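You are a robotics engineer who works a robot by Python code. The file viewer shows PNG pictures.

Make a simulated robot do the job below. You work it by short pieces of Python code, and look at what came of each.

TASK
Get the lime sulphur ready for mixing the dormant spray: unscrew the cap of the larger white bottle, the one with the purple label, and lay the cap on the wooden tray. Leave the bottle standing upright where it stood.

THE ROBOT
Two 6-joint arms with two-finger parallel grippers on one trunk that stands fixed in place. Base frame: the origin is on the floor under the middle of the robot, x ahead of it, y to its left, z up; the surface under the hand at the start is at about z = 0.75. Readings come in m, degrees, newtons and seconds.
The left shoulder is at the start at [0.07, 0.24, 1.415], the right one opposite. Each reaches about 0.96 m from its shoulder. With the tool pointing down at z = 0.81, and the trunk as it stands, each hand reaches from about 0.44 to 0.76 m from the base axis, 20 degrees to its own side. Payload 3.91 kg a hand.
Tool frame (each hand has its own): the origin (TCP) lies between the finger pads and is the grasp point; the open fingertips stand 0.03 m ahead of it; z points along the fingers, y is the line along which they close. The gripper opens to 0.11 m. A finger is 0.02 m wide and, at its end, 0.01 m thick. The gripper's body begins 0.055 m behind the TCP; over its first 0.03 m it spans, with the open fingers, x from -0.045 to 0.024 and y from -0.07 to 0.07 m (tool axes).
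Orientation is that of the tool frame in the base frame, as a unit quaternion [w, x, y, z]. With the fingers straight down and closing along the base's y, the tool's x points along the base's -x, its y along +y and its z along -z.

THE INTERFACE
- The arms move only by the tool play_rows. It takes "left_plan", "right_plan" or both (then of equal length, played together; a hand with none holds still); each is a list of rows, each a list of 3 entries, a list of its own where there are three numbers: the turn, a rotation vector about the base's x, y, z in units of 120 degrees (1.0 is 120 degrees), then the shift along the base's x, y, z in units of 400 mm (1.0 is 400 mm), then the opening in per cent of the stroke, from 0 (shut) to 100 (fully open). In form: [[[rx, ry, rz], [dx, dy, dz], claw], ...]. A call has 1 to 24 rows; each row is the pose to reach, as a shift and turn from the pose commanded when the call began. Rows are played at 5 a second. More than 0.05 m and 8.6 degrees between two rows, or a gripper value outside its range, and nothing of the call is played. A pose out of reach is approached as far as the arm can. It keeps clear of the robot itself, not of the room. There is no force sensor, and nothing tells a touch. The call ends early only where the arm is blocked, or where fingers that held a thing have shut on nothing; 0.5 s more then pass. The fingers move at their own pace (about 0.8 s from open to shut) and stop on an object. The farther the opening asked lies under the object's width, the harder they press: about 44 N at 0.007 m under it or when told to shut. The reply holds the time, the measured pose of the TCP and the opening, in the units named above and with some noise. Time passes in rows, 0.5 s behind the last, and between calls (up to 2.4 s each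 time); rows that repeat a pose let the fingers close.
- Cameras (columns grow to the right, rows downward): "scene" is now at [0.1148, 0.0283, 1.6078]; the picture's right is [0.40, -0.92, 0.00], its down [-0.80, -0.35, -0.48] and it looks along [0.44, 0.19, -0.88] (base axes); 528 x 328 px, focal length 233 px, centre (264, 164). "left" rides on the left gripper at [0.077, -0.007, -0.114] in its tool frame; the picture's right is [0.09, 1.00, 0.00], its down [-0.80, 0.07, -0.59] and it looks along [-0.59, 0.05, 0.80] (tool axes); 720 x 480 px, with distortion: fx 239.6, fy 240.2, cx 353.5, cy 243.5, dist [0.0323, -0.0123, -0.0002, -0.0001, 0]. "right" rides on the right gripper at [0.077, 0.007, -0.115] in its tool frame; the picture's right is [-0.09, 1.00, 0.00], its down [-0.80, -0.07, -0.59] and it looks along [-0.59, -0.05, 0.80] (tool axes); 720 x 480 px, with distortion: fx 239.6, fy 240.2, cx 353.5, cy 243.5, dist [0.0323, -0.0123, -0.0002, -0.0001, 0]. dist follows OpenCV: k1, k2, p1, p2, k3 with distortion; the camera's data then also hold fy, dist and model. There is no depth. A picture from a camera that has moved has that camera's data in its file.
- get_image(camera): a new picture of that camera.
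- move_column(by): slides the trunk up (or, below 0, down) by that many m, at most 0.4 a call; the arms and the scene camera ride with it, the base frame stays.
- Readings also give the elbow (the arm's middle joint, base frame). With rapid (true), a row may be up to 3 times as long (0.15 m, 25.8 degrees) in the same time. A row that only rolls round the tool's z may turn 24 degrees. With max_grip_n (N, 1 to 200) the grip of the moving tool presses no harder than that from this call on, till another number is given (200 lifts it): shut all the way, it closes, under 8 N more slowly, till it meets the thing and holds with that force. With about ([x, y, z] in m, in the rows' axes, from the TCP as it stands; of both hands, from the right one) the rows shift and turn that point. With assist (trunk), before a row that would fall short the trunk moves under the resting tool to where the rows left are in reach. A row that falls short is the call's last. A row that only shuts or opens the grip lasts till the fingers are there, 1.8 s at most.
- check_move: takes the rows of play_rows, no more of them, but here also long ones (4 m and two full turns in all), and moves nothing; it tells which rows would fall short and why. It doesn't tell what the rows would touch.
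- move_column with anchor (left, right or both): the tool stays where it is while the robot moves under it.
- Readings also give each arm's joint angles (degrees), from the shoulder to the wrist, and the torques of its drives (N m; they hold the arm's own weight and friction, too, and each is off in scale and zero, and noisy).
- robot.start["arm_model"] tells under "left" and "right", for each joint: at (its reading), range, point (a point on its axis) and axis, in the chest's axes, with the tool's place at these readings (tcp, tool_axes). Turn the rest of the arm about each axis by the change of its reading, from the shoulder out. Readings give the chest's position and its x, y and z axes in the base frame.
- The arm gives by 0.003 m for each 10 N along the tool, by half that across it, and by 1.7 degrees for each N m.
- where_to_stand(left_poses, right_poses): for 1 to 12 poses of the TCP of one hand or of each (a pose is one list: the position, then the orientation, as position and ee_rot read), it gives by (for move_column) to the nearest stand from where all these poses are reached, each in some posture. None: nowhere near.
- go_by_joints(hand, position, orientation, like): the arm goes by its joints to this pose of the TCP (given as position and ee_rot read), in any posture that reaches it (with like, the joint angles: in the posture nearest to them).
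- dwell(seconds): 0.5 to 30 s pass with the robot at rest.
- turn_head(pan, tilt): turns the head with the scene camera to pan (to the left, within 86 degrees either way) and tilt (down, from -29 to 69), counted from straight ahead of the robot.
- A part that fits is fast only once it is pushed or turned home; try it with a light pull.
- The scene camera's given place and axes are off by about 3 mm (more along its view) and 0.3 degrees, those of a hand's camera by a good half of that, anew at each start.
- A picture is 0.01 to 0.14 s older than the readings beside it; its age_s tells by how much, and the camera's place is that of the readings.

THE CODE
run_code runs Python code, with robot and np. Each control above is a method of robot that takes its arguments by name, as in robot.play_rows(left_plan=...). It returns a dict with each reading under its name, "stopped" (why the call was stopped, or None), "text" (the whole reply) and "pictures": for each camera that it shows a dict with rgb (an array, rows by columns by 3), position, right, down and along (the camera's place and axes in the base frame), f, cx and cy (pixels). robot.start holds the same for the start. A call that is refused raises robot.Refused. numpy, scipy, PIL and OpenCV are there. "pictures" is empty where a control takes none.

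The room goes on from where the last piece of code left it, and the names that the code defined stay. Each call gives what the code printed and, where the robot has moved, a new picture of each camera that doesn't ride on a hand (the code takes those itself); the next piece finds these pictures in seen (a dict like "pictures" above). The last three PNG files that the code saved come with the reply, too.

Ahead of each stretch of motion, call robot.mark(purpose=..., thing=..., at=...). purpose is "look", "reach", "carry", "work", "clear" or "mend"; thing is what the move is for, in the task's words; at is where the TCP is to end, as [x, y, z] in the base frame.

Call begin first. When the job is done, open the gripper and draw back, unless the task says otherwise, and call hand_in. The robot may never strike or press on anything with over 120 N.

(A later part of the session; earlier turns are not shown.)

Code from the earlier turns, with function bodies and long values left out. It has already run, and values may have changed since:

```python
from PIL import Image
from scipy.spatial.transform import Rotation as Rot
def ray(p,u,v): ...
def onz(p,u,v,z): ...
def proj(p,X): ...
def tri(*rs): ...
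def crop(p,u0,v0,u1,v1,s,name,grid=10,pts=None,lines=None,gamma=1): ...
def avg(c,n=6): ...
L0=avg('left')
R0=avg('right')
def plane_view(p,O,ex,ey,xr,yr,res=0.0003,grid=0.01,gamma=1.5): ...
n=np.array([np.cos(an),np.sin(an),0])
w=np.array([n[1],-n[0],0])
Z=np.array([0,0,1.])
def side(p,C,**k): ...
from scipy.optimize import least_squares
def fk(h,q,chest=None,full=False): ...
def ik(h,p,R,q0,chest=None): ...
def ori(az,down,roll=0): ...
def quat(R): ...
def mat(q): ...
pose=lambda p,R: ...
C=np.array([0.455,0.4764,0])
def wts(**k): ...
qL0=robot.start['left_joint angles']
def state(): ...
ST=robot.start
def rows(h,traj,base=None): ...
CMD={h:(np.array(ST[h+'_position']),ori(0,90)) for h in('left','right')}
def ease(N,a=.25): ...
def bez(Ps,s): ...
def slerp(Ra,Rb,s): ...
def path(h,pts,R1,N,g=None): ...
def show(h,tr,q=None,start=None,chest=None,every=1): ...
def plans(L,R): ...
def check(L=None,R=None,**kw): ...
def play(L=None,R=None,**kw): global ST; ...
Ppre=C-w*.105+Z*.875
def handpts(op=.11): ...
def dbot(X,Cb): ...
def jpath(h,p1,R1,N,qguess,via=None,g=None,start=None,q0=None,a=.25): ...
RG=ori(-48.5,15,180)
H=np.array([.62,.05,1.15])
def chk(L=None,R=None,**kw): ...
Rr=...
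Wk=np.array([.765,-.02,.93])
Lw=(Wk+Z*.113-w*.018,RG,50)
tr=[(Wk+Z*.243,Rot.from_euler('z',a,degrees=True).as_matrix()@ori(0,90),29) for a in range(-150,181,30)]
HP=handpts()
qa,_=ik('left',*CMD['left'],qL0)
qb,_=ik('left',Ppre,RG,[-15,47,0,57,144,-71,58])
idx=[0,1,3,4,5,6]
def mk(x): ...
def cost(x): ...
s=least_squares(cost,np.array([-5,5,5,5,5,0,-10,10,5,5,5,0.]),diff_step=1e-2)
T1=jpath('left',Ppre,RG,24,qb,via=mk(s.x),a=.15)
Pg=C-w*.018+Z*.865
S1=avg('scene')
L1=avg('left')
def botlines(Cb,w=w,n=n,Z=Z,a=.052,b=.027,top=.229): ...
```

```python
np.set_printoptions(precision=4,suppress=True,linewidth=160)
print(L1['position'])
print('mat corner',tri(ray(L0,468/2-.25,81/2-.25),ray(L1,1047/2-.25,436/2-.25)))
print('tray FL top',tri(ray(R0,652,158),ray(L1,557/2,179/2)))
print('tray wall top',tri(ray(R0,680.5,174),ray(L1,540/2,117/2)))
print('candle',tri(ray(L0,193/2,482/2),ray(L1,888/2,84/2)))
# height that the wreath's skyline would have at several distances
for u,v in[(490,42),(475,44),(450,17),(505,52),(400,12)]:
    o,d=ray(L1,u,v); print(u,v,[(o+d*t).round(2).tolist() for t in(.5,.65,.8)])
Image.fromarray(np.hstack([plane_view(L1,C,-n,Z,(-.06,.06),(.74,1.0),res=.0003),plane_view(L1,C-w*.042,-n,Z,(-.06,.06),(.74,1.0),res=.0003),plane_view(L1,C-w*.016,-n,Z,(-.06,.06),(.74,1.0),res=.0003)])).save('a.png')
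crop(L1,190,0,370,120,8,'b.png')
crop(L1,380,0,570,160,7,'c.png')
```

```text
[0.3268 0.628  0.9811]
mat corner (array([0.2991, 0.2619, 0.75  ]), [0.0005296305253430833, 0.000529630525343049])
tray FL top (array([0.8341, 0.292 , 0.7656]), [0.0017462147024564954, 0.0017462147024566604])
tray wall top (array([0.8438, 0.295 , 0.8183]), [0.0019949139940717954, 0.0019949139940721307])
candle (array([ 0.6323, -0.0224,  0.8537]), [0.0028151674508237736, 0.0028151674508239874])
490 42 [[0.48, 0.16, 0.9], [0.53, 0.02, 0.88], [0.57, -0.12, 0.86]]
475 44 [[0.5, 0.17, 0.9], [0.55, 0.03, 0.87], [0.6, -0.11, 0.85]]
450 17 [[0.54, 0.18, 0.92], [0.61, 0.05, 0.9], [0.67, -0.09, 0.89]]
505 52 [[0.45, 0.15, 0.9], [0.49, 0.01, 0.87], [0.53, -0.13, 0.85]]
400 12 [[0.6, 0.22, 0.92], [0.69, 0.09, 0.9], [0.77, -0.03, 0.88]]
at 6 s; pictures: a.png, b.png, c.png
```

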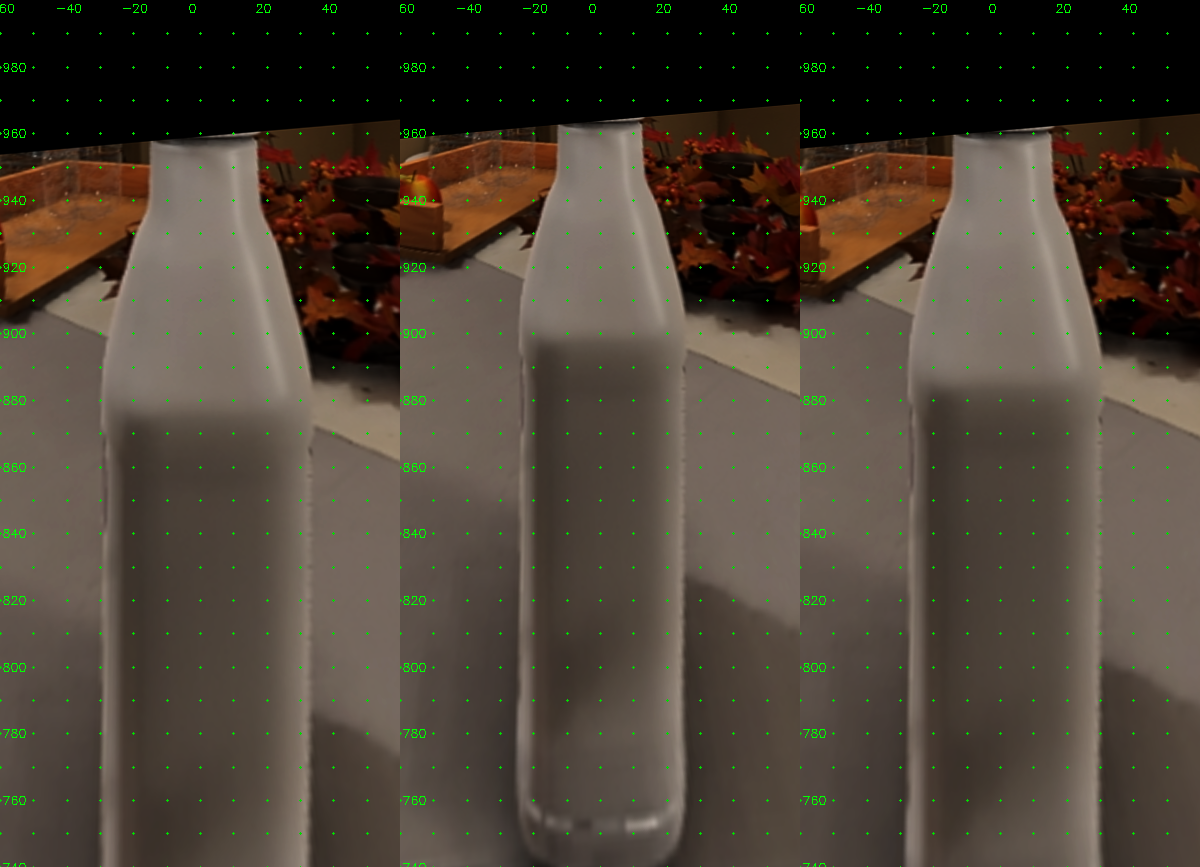

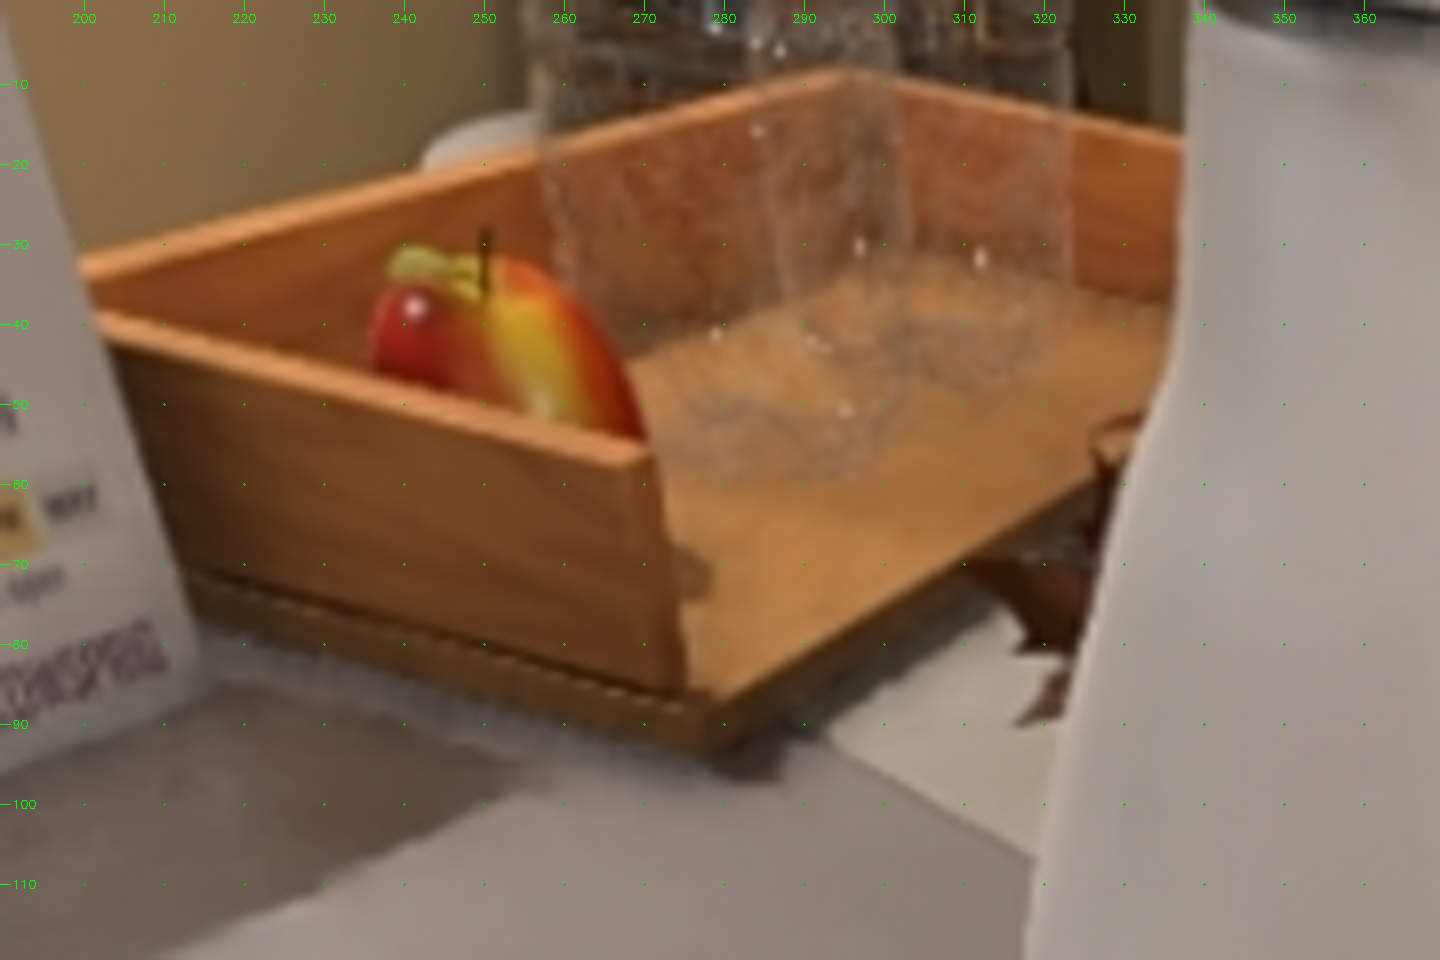

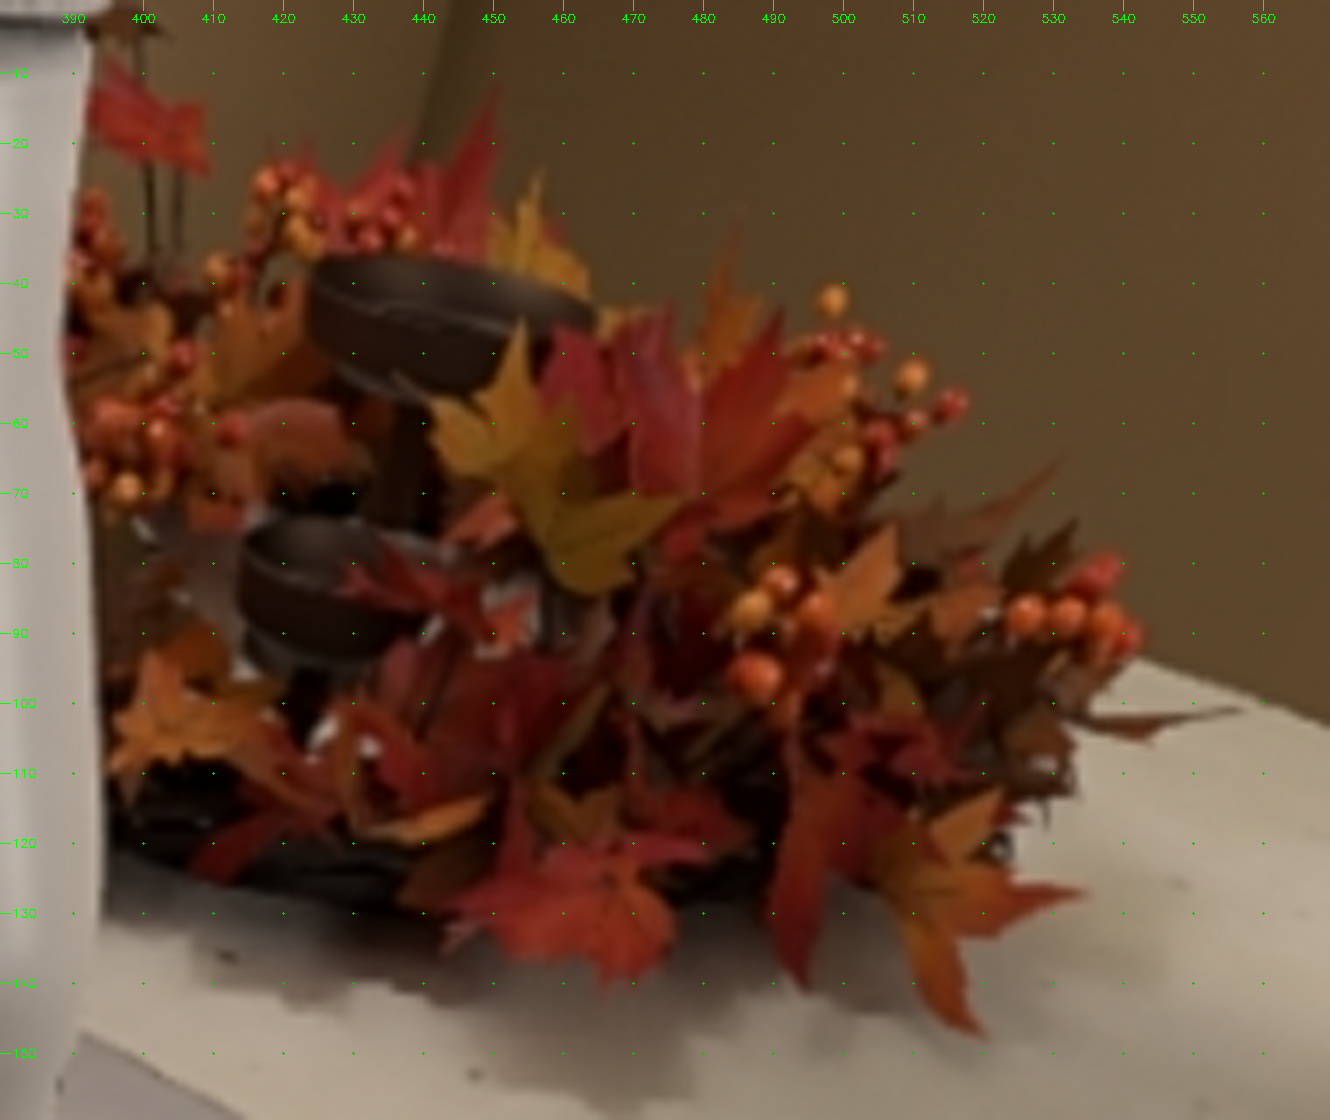

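```python
Pg=C-w*.016+Z*.862
T=path('left',[Pg],RG,7,g=72)
T+=[(Pg,RG,0)]
show('left',T,every=3); check(T)
robot.mark(purpose='reach',thing='larger white bottle with the purple label',at=Pg.tolist())
play(T)
GRASP=(np.array(ST['left_position']),mat(ST['left_ee_rot'])); tq_free=ST['left_joint torques']
S2=avg('scene');L2=avg('left')
crop(L2,0,0,720,480,2,'a.png',grid=50)
crop(S2,130,95,225,180,12,'b.png',gamma=1.5,lines=[proj(S2,l) for l in botlines(C+Z*.751)])
```

```text
0 [0.39  0.55  0.874] d0.007 a0.0 [-14.  46.  58. 143. -70.  58.] g98 
3 [0.42  0.516 0.867] d0.016 a0.0 [-11.  43.  60. 138. -67.  61.] g84 
6 [0.444 0.488 0.862] d0.007 a0.0 [ -9.  40.  61. 133. -65.  64.] g72 
7 [0.444 0.488 0.862] d0.000 a0.0 [ -9.  40.  61. 133. -65.  64.] g0 
every row is in reach
t: 9.2
left_position: [0.443, 0.4891, 0.8645]
left_ee_rot: [0.249, 0.724, -0.326, 0.555]
left_opening: 0.0537
left_joint angles: [-9.9, 40.6, 0.0, 63.0, 134.3, -64.0, 63.8]
left_joint torques: [2.31, 15.91, -1.35, 4.29, 0.15, -0.66, 0.35]
left_elbow: [0.0341, 0.506, 1.1071]
right_position: [0.7254, -0.2398, 1.1011]
right_ee_rot: [-0.001, 0.0, 1.0, -0.001]
right_opening: 0.1097
right_joint angles: [48.1, 0.1, 0.0, 67.5, 0.0, -115.5, 0.0]
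right_joint torques: [27.03, -1.64, -0.19, 10.52, -0.75, 0.55, 0.2]
right_elbow: [0.3915, -0.2415, 1.1572]
left joints allow a turn about the tool's z of: [230.0, -100.0]
trunk travel left (down, up): [-0.91, 0.03]
chest position: [0.0039, 0.0035, 1.4149]
chest axes: [[1.0, 0.0, -0.0027], [0.0, 1.0, -0.0014], [0.0027, 0.0014, 1.0]]
head pan, tilt: [23.5, 60.9]
left err mm [-1.3981  0.7167  2.5   ] deg [0.1155 0.0023 0.0756]
right err mm [ 0.  -0.1 -0.4] deg [-0.1146  0.1146 -0.    ]
at 9 s; pictures: scene, a.png, b.png
```

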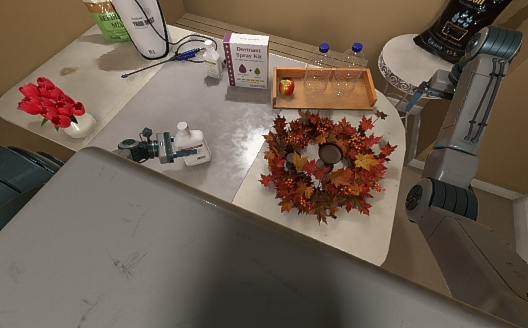

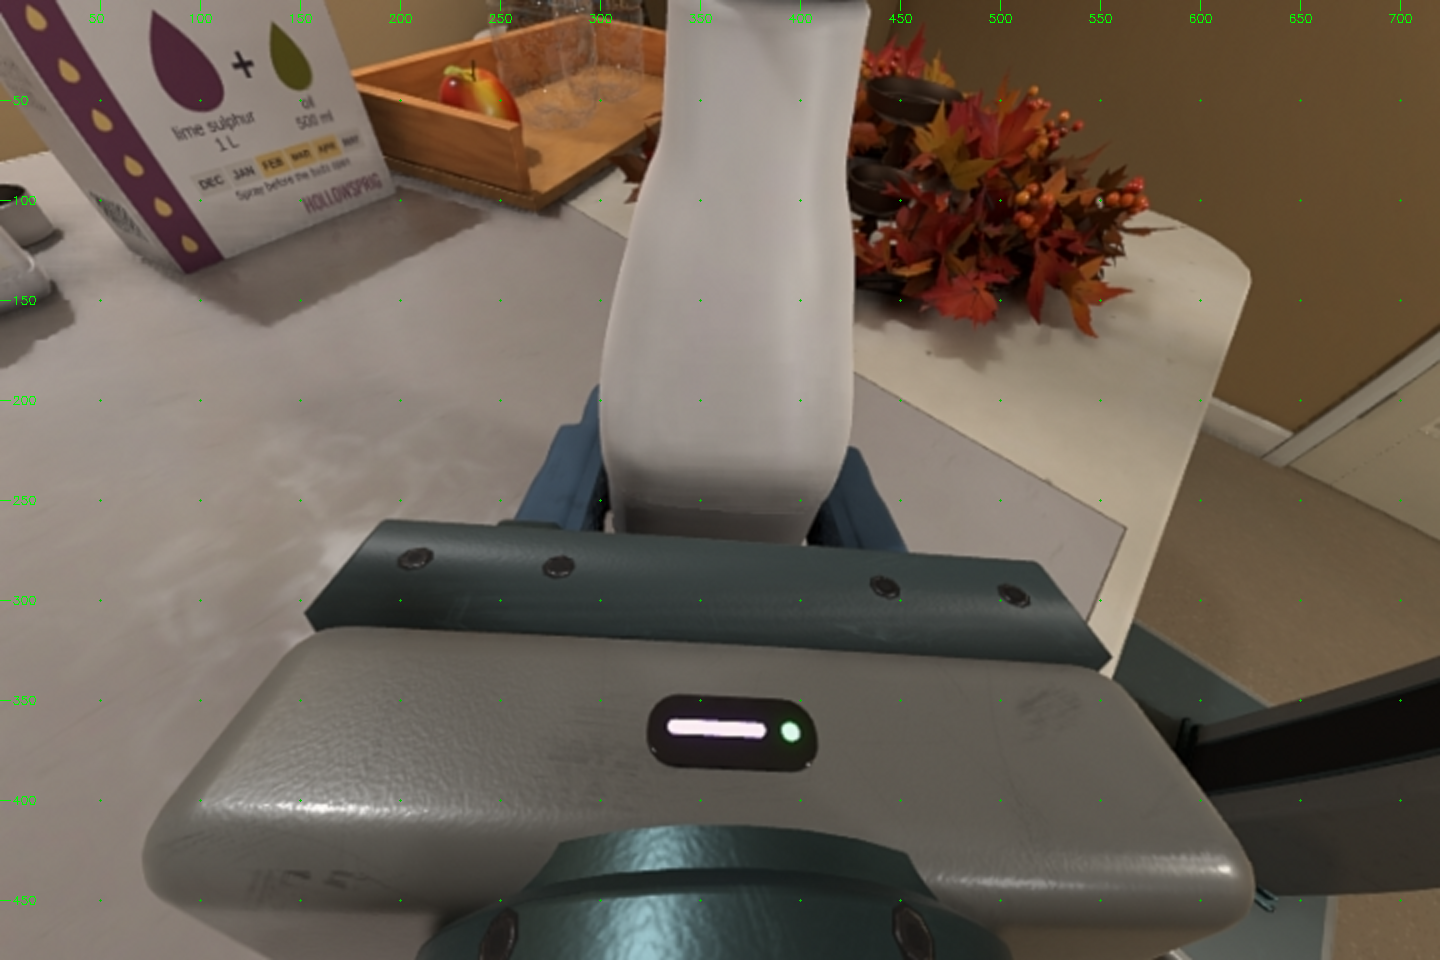

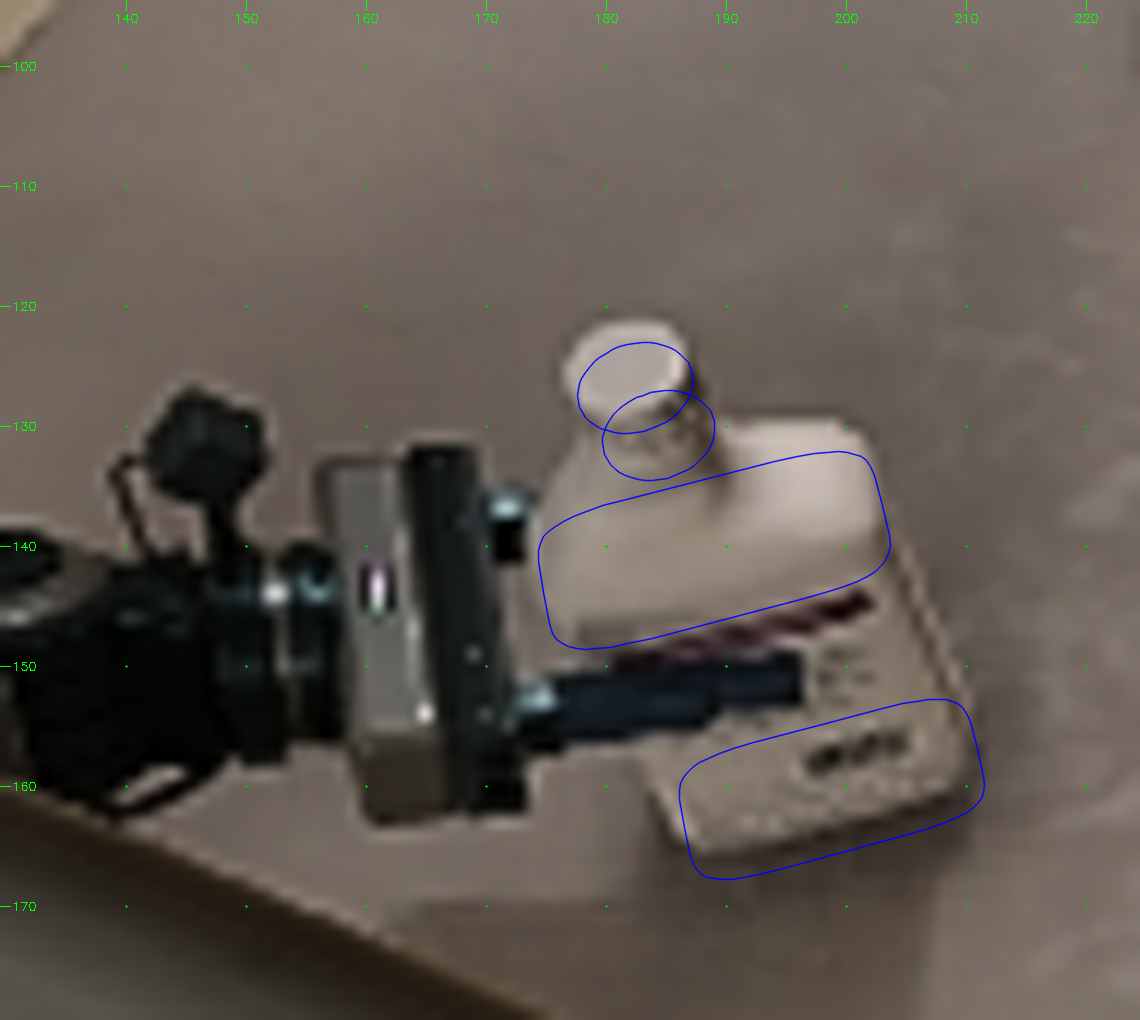

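```python
Wk=np.array([.765,-.025,.925])
Pw=Wk+(Pg-(C+Z*.75))
Plift=Pg+np.array([.04,-.05,.14])
T=path('left',[Pg+Z*.08,Plift],RG,9)
show('left',T,every=2); check(T)
robot.mark(purpose='carry',thing='larger white bottle with the purple label',at=Pw.tolist())
play(T)
L3=avg('left')
Image.fromarray(np.hstack([L2['rgb'][:300,240:480],L3['rgb'][:300,240:480]])).resize((1440,900),Image.BICUBIC).save('a.png')
```

```text
0 [0.444 0.488 0.869] d0.007 a0.0 [-10.  40.  63. 134. -64.  65.] g0 
2 [0.448 0.484 0.908] d0.021 a0.0 [-13.  44.  72. 137. -59.  68.] g0 
4 [0.457 0.472 0.946] d0.021 a0.0 [-16.  48.  79. 138. -54.  73.] g0 
6 [0.473 0.453 0.982] d0.022 a0.0 [-16.  50.  86. 137. -49.  78.] g0 
8 [0.484 0.438 1.002] d0.008 a0.0 [-16.  51.  90. 135. -47.  82.] g0 
every row is in reach
t: 11.5
left_position: [0.4847, 0.4388, 1.0031]
left_ee_rot: [0.249, 0.726, -0.325, 0.553]
left_opening: 0.0537
left_joint angles: [-16.7, 52.0, 0.0, 91.0, 135.9, -45.9, 82.1]
left_joint torques: [9.44, 19.91, -1.4, 7.47, 1.67, -0.23, 0.31]
left_elbow: [0.0159, 0.5619, 1.1646]
right_position: [0.725, -0.2384, 1.1019]
right_ee_rot: [-0.001, 0.0, 1.0, -0.002]
right_opening: 0.1097
right_joint angles: [48.0, 0.1, 0.0, 67.7, 0.0, -115.5, 0.0]
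right_joint torques: [26.51, -1.19, -1.27, 10.29, -0.79, 0.51, 0.22]
right_elbow: [0.3882, -0.2427, 1.1545]
left joints allow a turn about the tool's z of: [250.0, -90.0]
trunk travel left (down, up): [-0.91, 0.03]
chest position: [0.0052, 0.0036, 1.4148]
chest axes: [[1.0, 0.0, -0.0037], [0.0, 1.0, -0.002], [0.0037, 0.002, 1.0]]
head pan, tilt: [23.5, 60.9]
left err mm [0.3019 0.4167 1.1   ] deg [0.1839 0.3238 0.1759]
right err mm [-0.4  1.3  0.4] deg [-0.2292  0.1146 -0.    ]
at 11 s; pictures: scene, a.png
```

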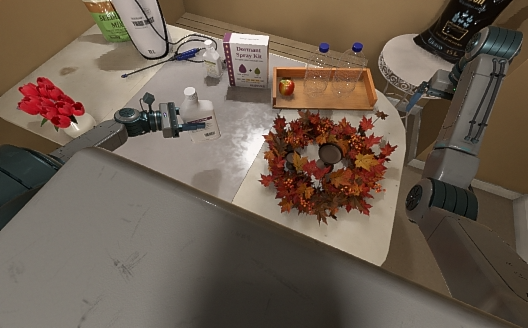

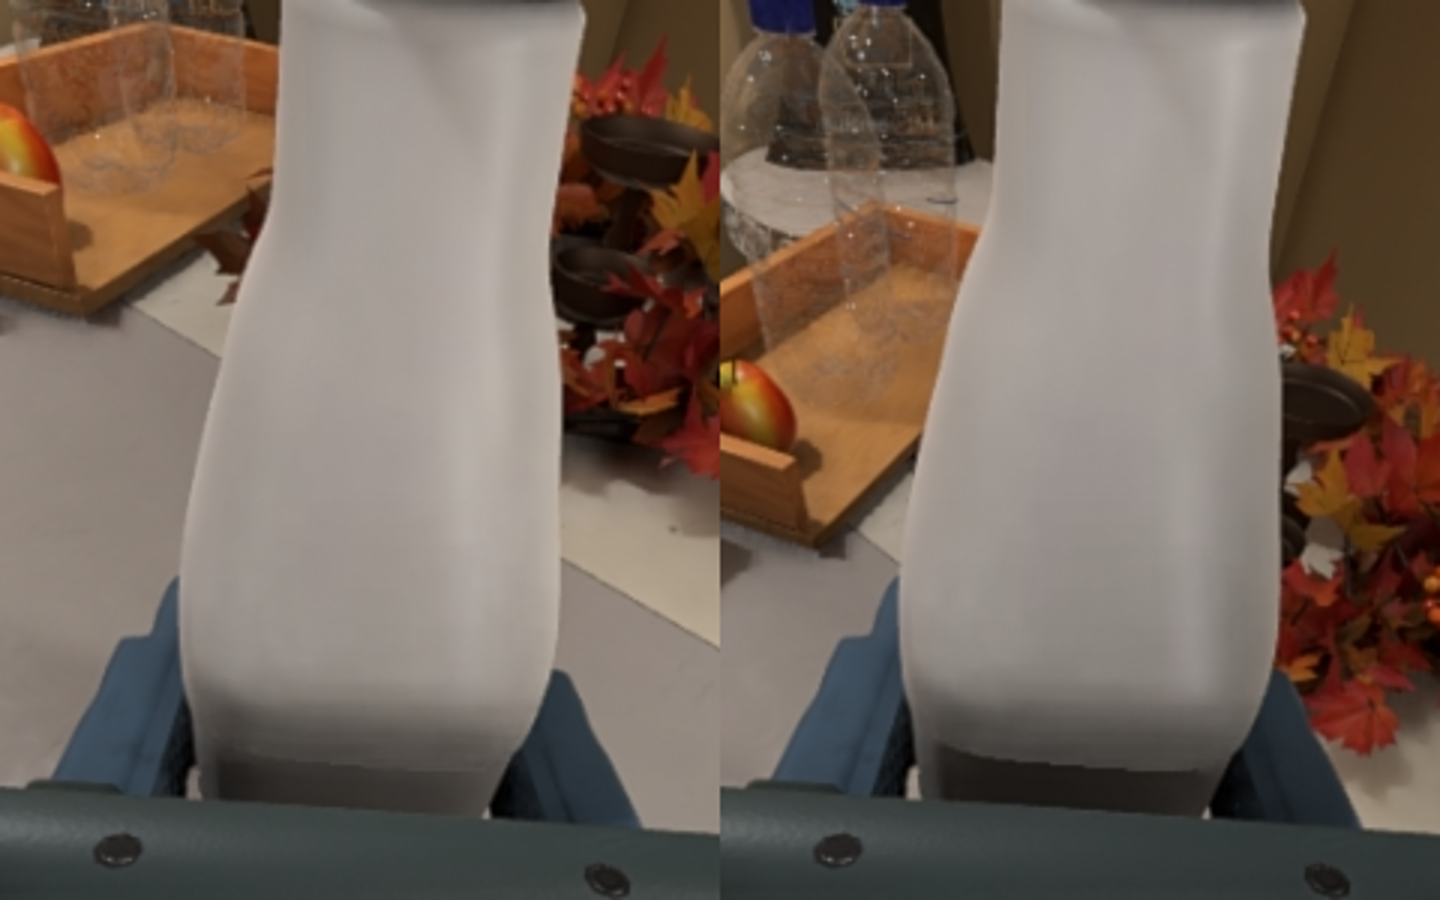

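```python
Rz=lambda a:Rot.from_euler('z',a,degrees=True).as_matrix()
DOWN=ori(0,90)
TL=path('left',[Plift+[.05,-.07,.04],Pw+[-.08,.13,0],Pw],RG,24)
Ph=Wk+Z*(.23+.058)
TR=jpath('right',Ph,Rz(-150)@DOWN,24,[66,-18,0,42,-8,-111,163],g=65,a=.15)
show('left',TL,every=3); show('right',TR,every=2); check(TL,TR)
from scipy.spatial.distance import cdist
print([ (round(float(dbot(handpts(b[2]*.0011)@b[1].T+b[0],a[0]-(Pg-(C+Z*.75)))),3), round(float(cdist(handpts(.054)@a[1].T+a[0],handpts(b[2]*.0011)@b[1].T+b[0]).min()),3)) for a,b in zip(TL,TR)])
```

```text
0 [0.485 0.437 1.003] d0.002 a0.0 [-16.  51.  90. 135. -47.  83.] g0 
3 [0.501 0.413 1.012] d0.014 a0.0 [-13.  48.  93. 128. -45.  89.] g0 
6 [0.535 0.358 1.024] d0.024 a0.0 [ -7.  40.  96. 111. -46. 102.] g0 
9 [0.578 0.287 1.032] d0.029 a0.0 [  1.  28.  97.  92. -50. 113.] g0 
12 [0.624 0.208 1.036] d0.031 a0.0 [  8.  15.  94.  76. -54. 118.] g0 
15 [0.671 0.126 1.037] d0.031 a0.0 [ 15.   3.  88.  64. -56. 118.] g0 
18 [0.717 0.05  1.037] d0.028 a0.0 [ 21.  -6.  79.  57. -53. 115.] g0 
21 [ 0.748 -0.003  1.037] d0.015 a0.0 [ 26. -11.  70.  54. -49. 113.] g0 
23 [ 0.754 -0.013  1.037] d0.003 a0.0 [ 27. -12.  68.  53. -48. 112.] g0 
0 [ 0.726 -0.238  1.102] d0.002 a1.6 [  48.   -0.   66.   -0. -115.    2.] g100 
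2 [ 0.732 -0.224  1.109] d0.010 a6.3 [  50.   -1.   65.   -1. -115.   13.] g97 
4 [ 0.739 -0.204  1.117] d0.011 a7.1 [  51.   -3.   63.   -1. -115.   28.] g94 
6 [ 0.746 -0.185  1.127] d0.011 a7.1 [  53.   -5.   61.   -2. -114.   44.] g91 
8 [ 0.751 -0.165  1.137] d0.011 a7.1 [  55.   -7.   59.   -3. -114.   59.] g87 
10 [ 0.756 -0.145  1.147] d0.012 a7.0 [  57.   -8.   57.   -4. -114.   74.] g84 
12 [ 0.76  -0.124  1.158] d0.012 a7.0 [  58.  -10.   55.   -4. -114.   90.] g81 
14 [ 0.763 -0.104  1.169] d0.012 a7.0 [  60.  -12.   53.   -5. -114.  105.] g78 
16 [ 0.765 -0.083  1.18 ] d0.012 a7.0 [  62.  -13.   51.   -6. -114.  120.] g74 
18 [ 0.766 -0.063  1.191] d0.012 a6.9 [  63.  -15.   49.   -6. -113.  136.] g71 
20 [ 0.766 -0.042  1.203] d0.012 a6.9 [  65.  -17.   47.   -7. -113.  151.] g68 
22 [ 0.765 -0.027  1.212] d0.007 a4.2 [  66.  -18.   46.   -8. -113.  162.] g65 
23 [ 0.765 -0.025  1.213] d0.003 a1.5 [  67.  -18.   45.   -8. -113.  164.] g65 
every row is in reach
[(0.575, 0.612), (0.566, 0.604), (0.552, 0.592), (0.528, 0.575), (0.496, 0.544), (0.462, 0.513), (0.428, 0.481), (0.395, 0.45), (0.363, 0.421), (0.332, 0.393), (0.302, 0.363), (0.268, 0.332), (0.237, 0.306), (0.205, 0.264), (0.176, 0.224), (0.134, 0.189), (0.096, 0.158), (0.067, 0.137), (0.035, 0.127), (0.01, 0.1), (0.015, 0.074), (0.02, 0.056), (0.025, 0.045), (0.028, 0.041)]
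at 11 s; pictures: scene
```

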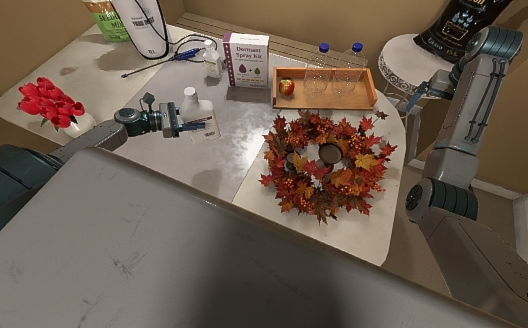

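```python
TR=jpath('right',Ph,Rz(-150)@DOWN,24,[66,-18,0,42,-8,-111,163],via=[[64,-9,0,48,-4,-113,82]],g=65,a=.15)
show('right',TR,every=4); t=chk(TL,TR); print(t)
cl=[float(dbot(handpts(b[2]*.0011)@b[1].T+b[0],a[0]-(Pg-(C+Z*.75)))) for a,b in zip(TL,TR)]; print(np.round(cl[-8:],3))
assert min(cl)>.02 and t.startswith('every')
robot.mark(purpose='carry',thing='larger white bottle with the purple label',at=Pw.tolist())
play(TL,TR)
S4=avg('scene');L4=avg('left');R4=avg('right')
Cb0=C-n*.001+Z*.75
def botnow():
    p=np.array(ST['left_position']);D=mat(ST['left_ee_rot'])@GRASP[1].T
    return p+D@(Cb0-GRASP[0]),D@w,D@n,D@Z
B=botnow(); print(B,'cap top',B[0]+B[3]*.23)
crop(R4,0,0,720,480,2,'a.png',grid=50,lines=[proj(R4,l) for l in botlines(*B,top=.23)])
crop(S4,250,0,420,140,8,'b.png')
crop(L4,0,0,720,480,2,'c.png',grid=50)
```

```text
0 [ 0.727 -0.238  1.103] d0.003 a1.6 [  48.   -0.   66.   -0. -115.    2.] g100 
4 [ 0.747 -0.204  1.126] d0.013 a7.1 [  53.   -3.   61.   -1. -114.   28.] g94 
8 [ 0.763 -0.164  1.151] d0.012 a7.0 [  58.   -6.   55.   -3. -114.   59.] g87 
12 [ 0.771 -0.124  1.174] d0.012 a7.0 [  62.  -10.   51.   -4. -113.   90.] g81 
16 [ 0.773 -0.083  1.193] d0.011 a7.0 [  64.  -13.   48.   -6. -113.  120.] g74 
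20 [ 0.768 -0.042  1.208] d0.011 a6.9 [  66.  -17.   46.   -7. -113.  151.] g68 
23 [ 0.765 -0.025  1.213] d0.002 a1.5 [  67.  -18.   45.   -8. -113.  164.] g65 
every row is in reach
[0.103 0.076 0.038 0.017 0.02  0.023 0.026 0.028]
Traceback (most recent call last):
  File "code17", line 5, in <module>
    assert min(cl)>.02 and t.startswith('every')
           ^^^^^^^^^^^^^^^^^^^^^^^^^^^^^^^^^^^^^
AssertionError
at 11 s; pictures: scene
```

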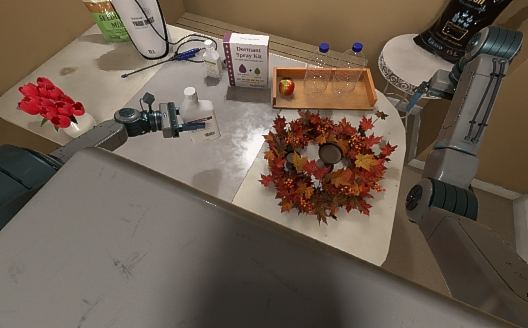

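```python
TR=jpath('right',Ph,Rz(-150)@DOWN,24,[66,-18,0,42,-8,-111,163],via=[[67,-9,0,46,-4,-113,82]],g=65,a=.15)
t=chk(TL,TR); print(t)
cl=[float(dbot(handpts(b[2]*.0011)@b[1].T+b[0],a[0]-(Pg-(C+Z*.75)))) for a,b in zip(TL,TR)]; print(np.round(cl[-8:],3))
assert min(cl)>.019 and t.startswith('every')
robot.mark(purpose='carry',thing='larger white bottle with the purple label',at=Pw.tolist())
play(TL,TR)
S4=avg('scene');L4=avg('left');R4=avg('right')
Cb0=C-n*.001+Z*.75
def botnow():
    p=np.array(ST['left_position']);D=mat(ST['left_ee_rot'])@GRASP[1].T
    return p+D@(Cb0-GRASP[0]),D@w,D@n,D@Z
B=botnow(); print(B,'cap top',B[0]+B[3]*.23)
crop(R4,0,0,720,480,2,'a.png',grid=50,lines=[proj(R4,l) for l in botlines(*B,top=.23)])
crop(S4,250,0,420,140,8,'b.png')
crop(L4,0,0,720,480,2,'c.png',grid=50)
```

```text
every row is in reach
[0.11  0.079 0.041 0.022 0.023 0.024 0.026 0.028]
t: 17.8
left_position: [0.752, -0.0126, 1.0376]
left_ee_rot: [0.25, 0.723, -0.327, 0.555]
left_opening: 0.0537
left_joint angles: [26.6, -12.2, 0.0, 70.1, 52.3, -49.2, 113.2]
left_joint torques: [26.47, -7.45, -1.43, 12.4, 1.77, 1.16, 0.27]
left_elbow: [0.2692, 0.1512, 1.067]
right_position: [0.7631, -0.0249, 1.215]
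right_ee_rot: [0.002, 0.966, 0.259, -0.003]
right_opening: 0.0728
right_joint angles: [66.0, -18.9, 0.0, 48.0, -8.7, -115.0, 163.6]
right_joint torques: [30.2, -5.47, -1.02, 9.92, -0.79, 0.38, 0.12]
right_elbow: [0.4313, -0.1046, 1.2757]
left joints allow a turn about the tool's z of: [280.0, -60.0]
right joints allow a turn about the tool's z of: [0.0, -330.0]
trunk travel left (down, up): [-0.91, 0.03]
chest position: [0.0078, 0.0, 1.4138]
chest axes: [[1.0, 0.0, -0.0052], [0.0, 1.0, -0.0001], [0.0052, 0.0001, 1.0]]
head pan, tilt: [23.5, 60.9]
left err mm [-2.3981  0.4167  0.6   ] deg [ 0.0676 -0.0526 -0.1082]
right err mm [-1.9  0.1  2. ] deg [-0.3103  0.2727  0.0178]
(array([ 0.7633, -0.0261,  0.9231]), array([ 0.6602, -0.7511,  0.0013]), array([0.7511, 0.6602, 0.0002]), array([-0.001 ,  0.0008,  1.    ])) cap top [ 0.7631 -0.0259  1.1531]
at 18 s; pictures: scene, a.png, b.png, c.png
```

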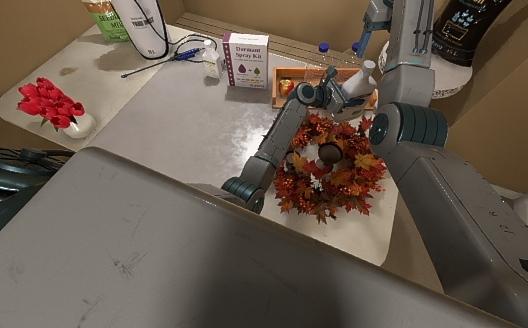

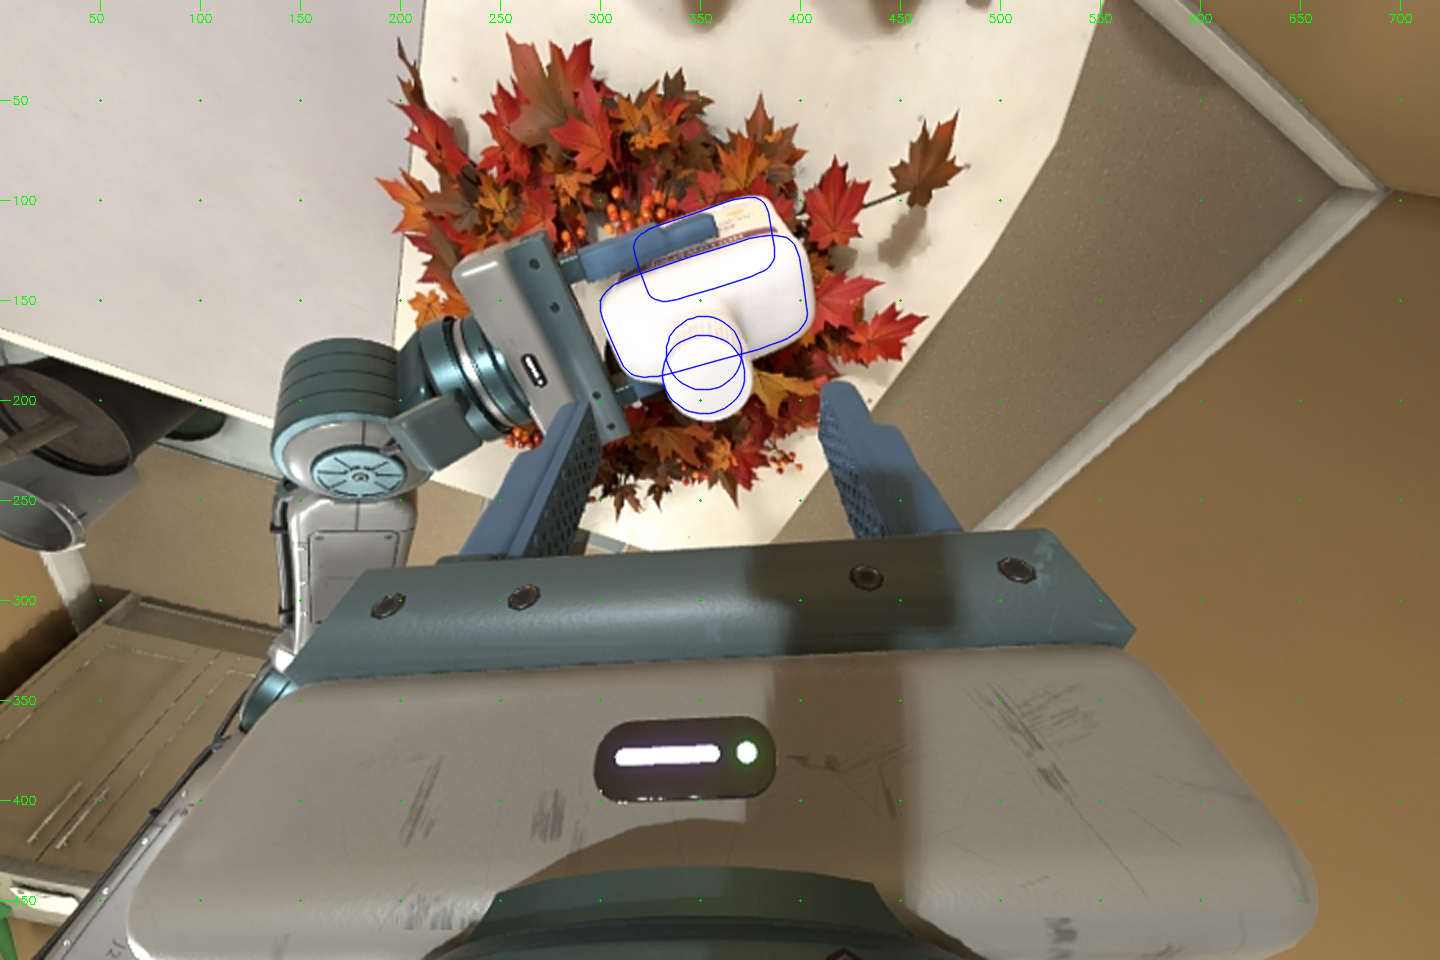

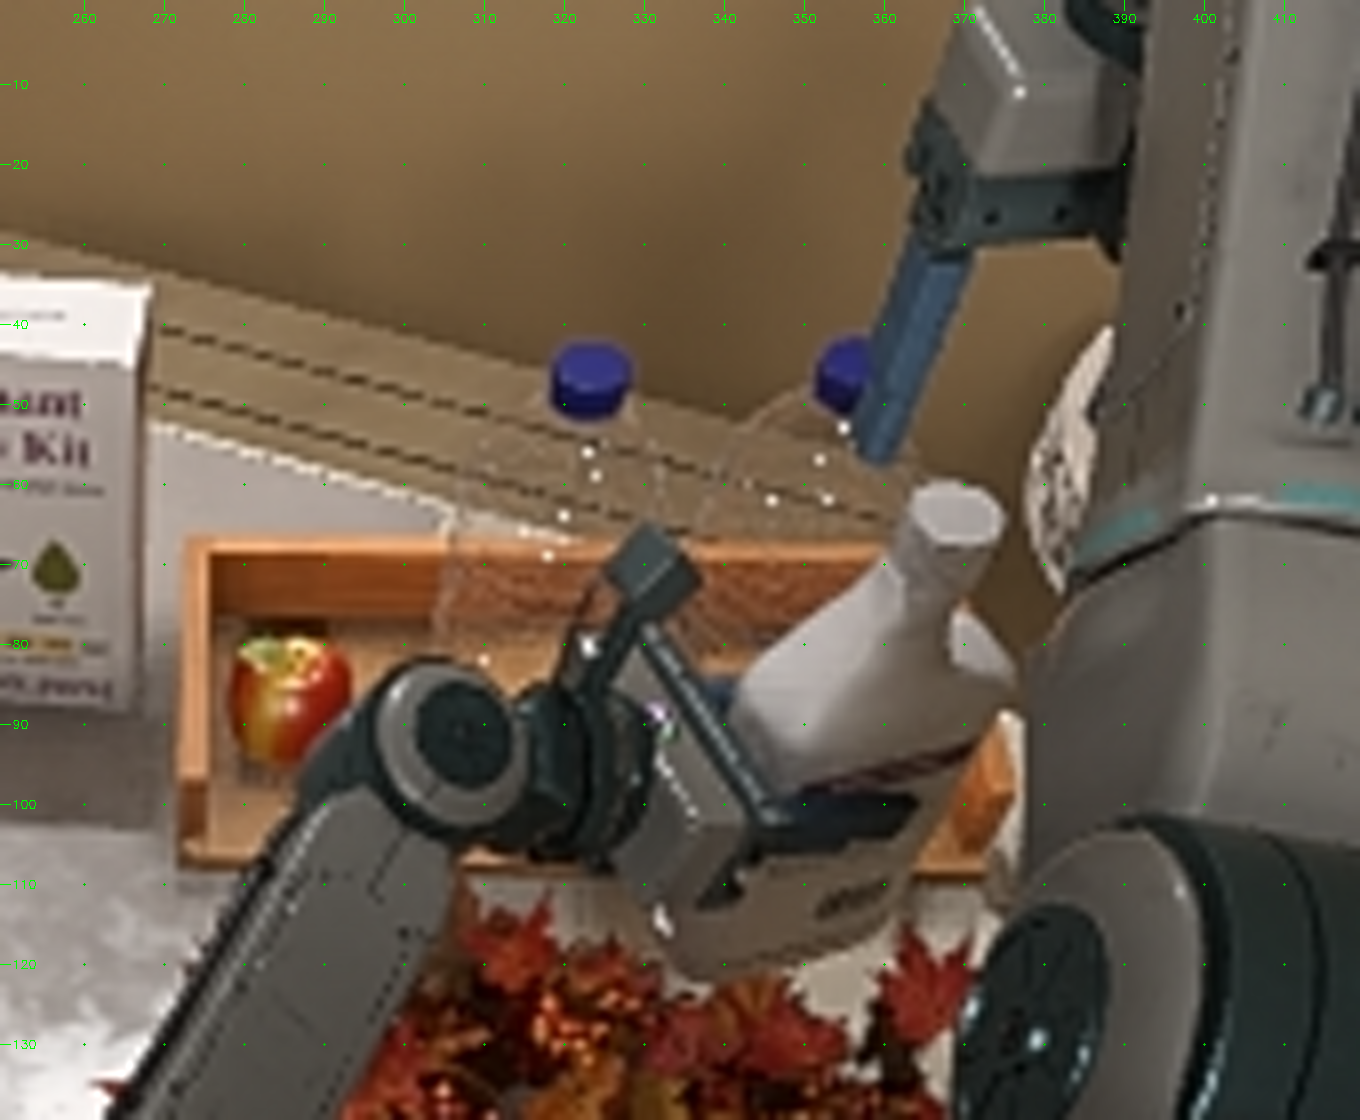

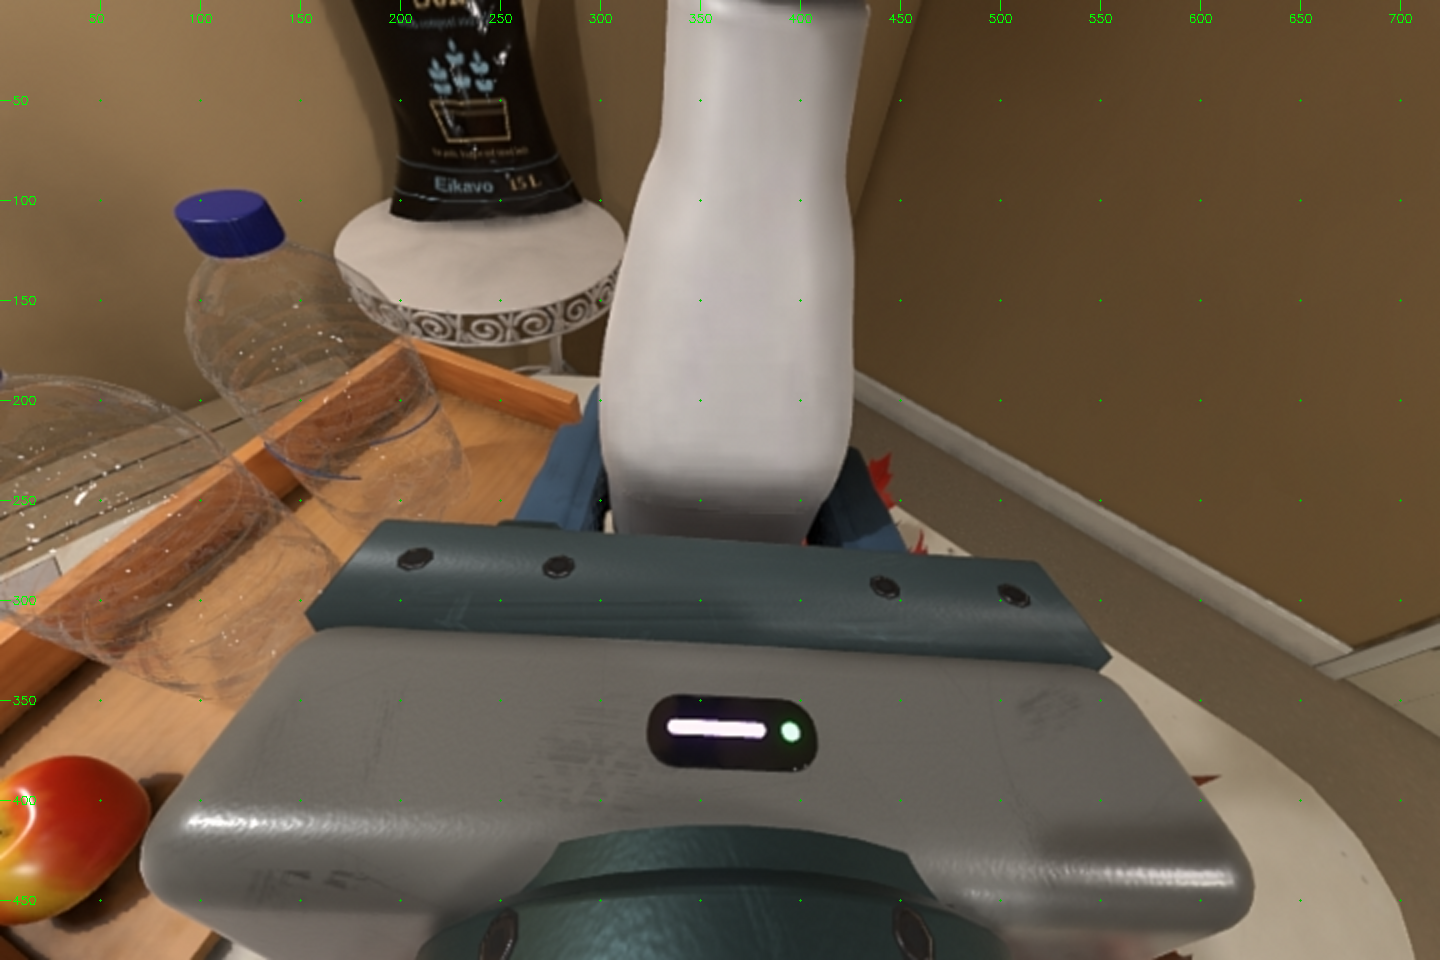

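```python
def toolpose(h,st=None):
    st=ST if st is None else st
    return np.array(st[h+'_position']),mat(st[h+'_ee_rot'])
ST4=ST
def fingerlines(h,p,st=None):
    st=ST if st is None else st
    P_,R_=toolpose(h,st); o=st[h+'_opening']/2
    return [proj(p,np.array([[-.01,s*o,-.03],[-.01,s*o,.03],[.01,s*o,.03],[.01,s*o,-.03]])@R_.T+P_) for s in(-1,1)]
crop(R4,270,130,440,260,8,'a.png',gamma=3,lines=fingerlines('right',R4))
crop(R4,270,130,440,260,8,'b.png',gamma=.8,lines=fingerlines('right',R4))
ct=B[0]+B[3]*.23
Image.fromarray(np.hstack([plane_view(R4,ct,w,n,(-.035,.035),(-.035,.035),res=.0001,grid=.005,gamma=6),plane_view(L0,Cb0+Z*.23,w,n,(-.035,.035),(-.035,.035),res=.0001,grid=.005,gamma=2)])).save('c.png')
for p,c in((R4,ct),(L0,Cb0+Z*.23)):
    d=p['position']-c; print(d@w,d@n,d[2])
```

```text
0.022408143231987244 0.07377478253782892 0.17517817861108265
-0.07356504703054204 -0.12591581404771493 0.2553000000000003
at 18 s; pictures: a.png, b.png, c.png
```

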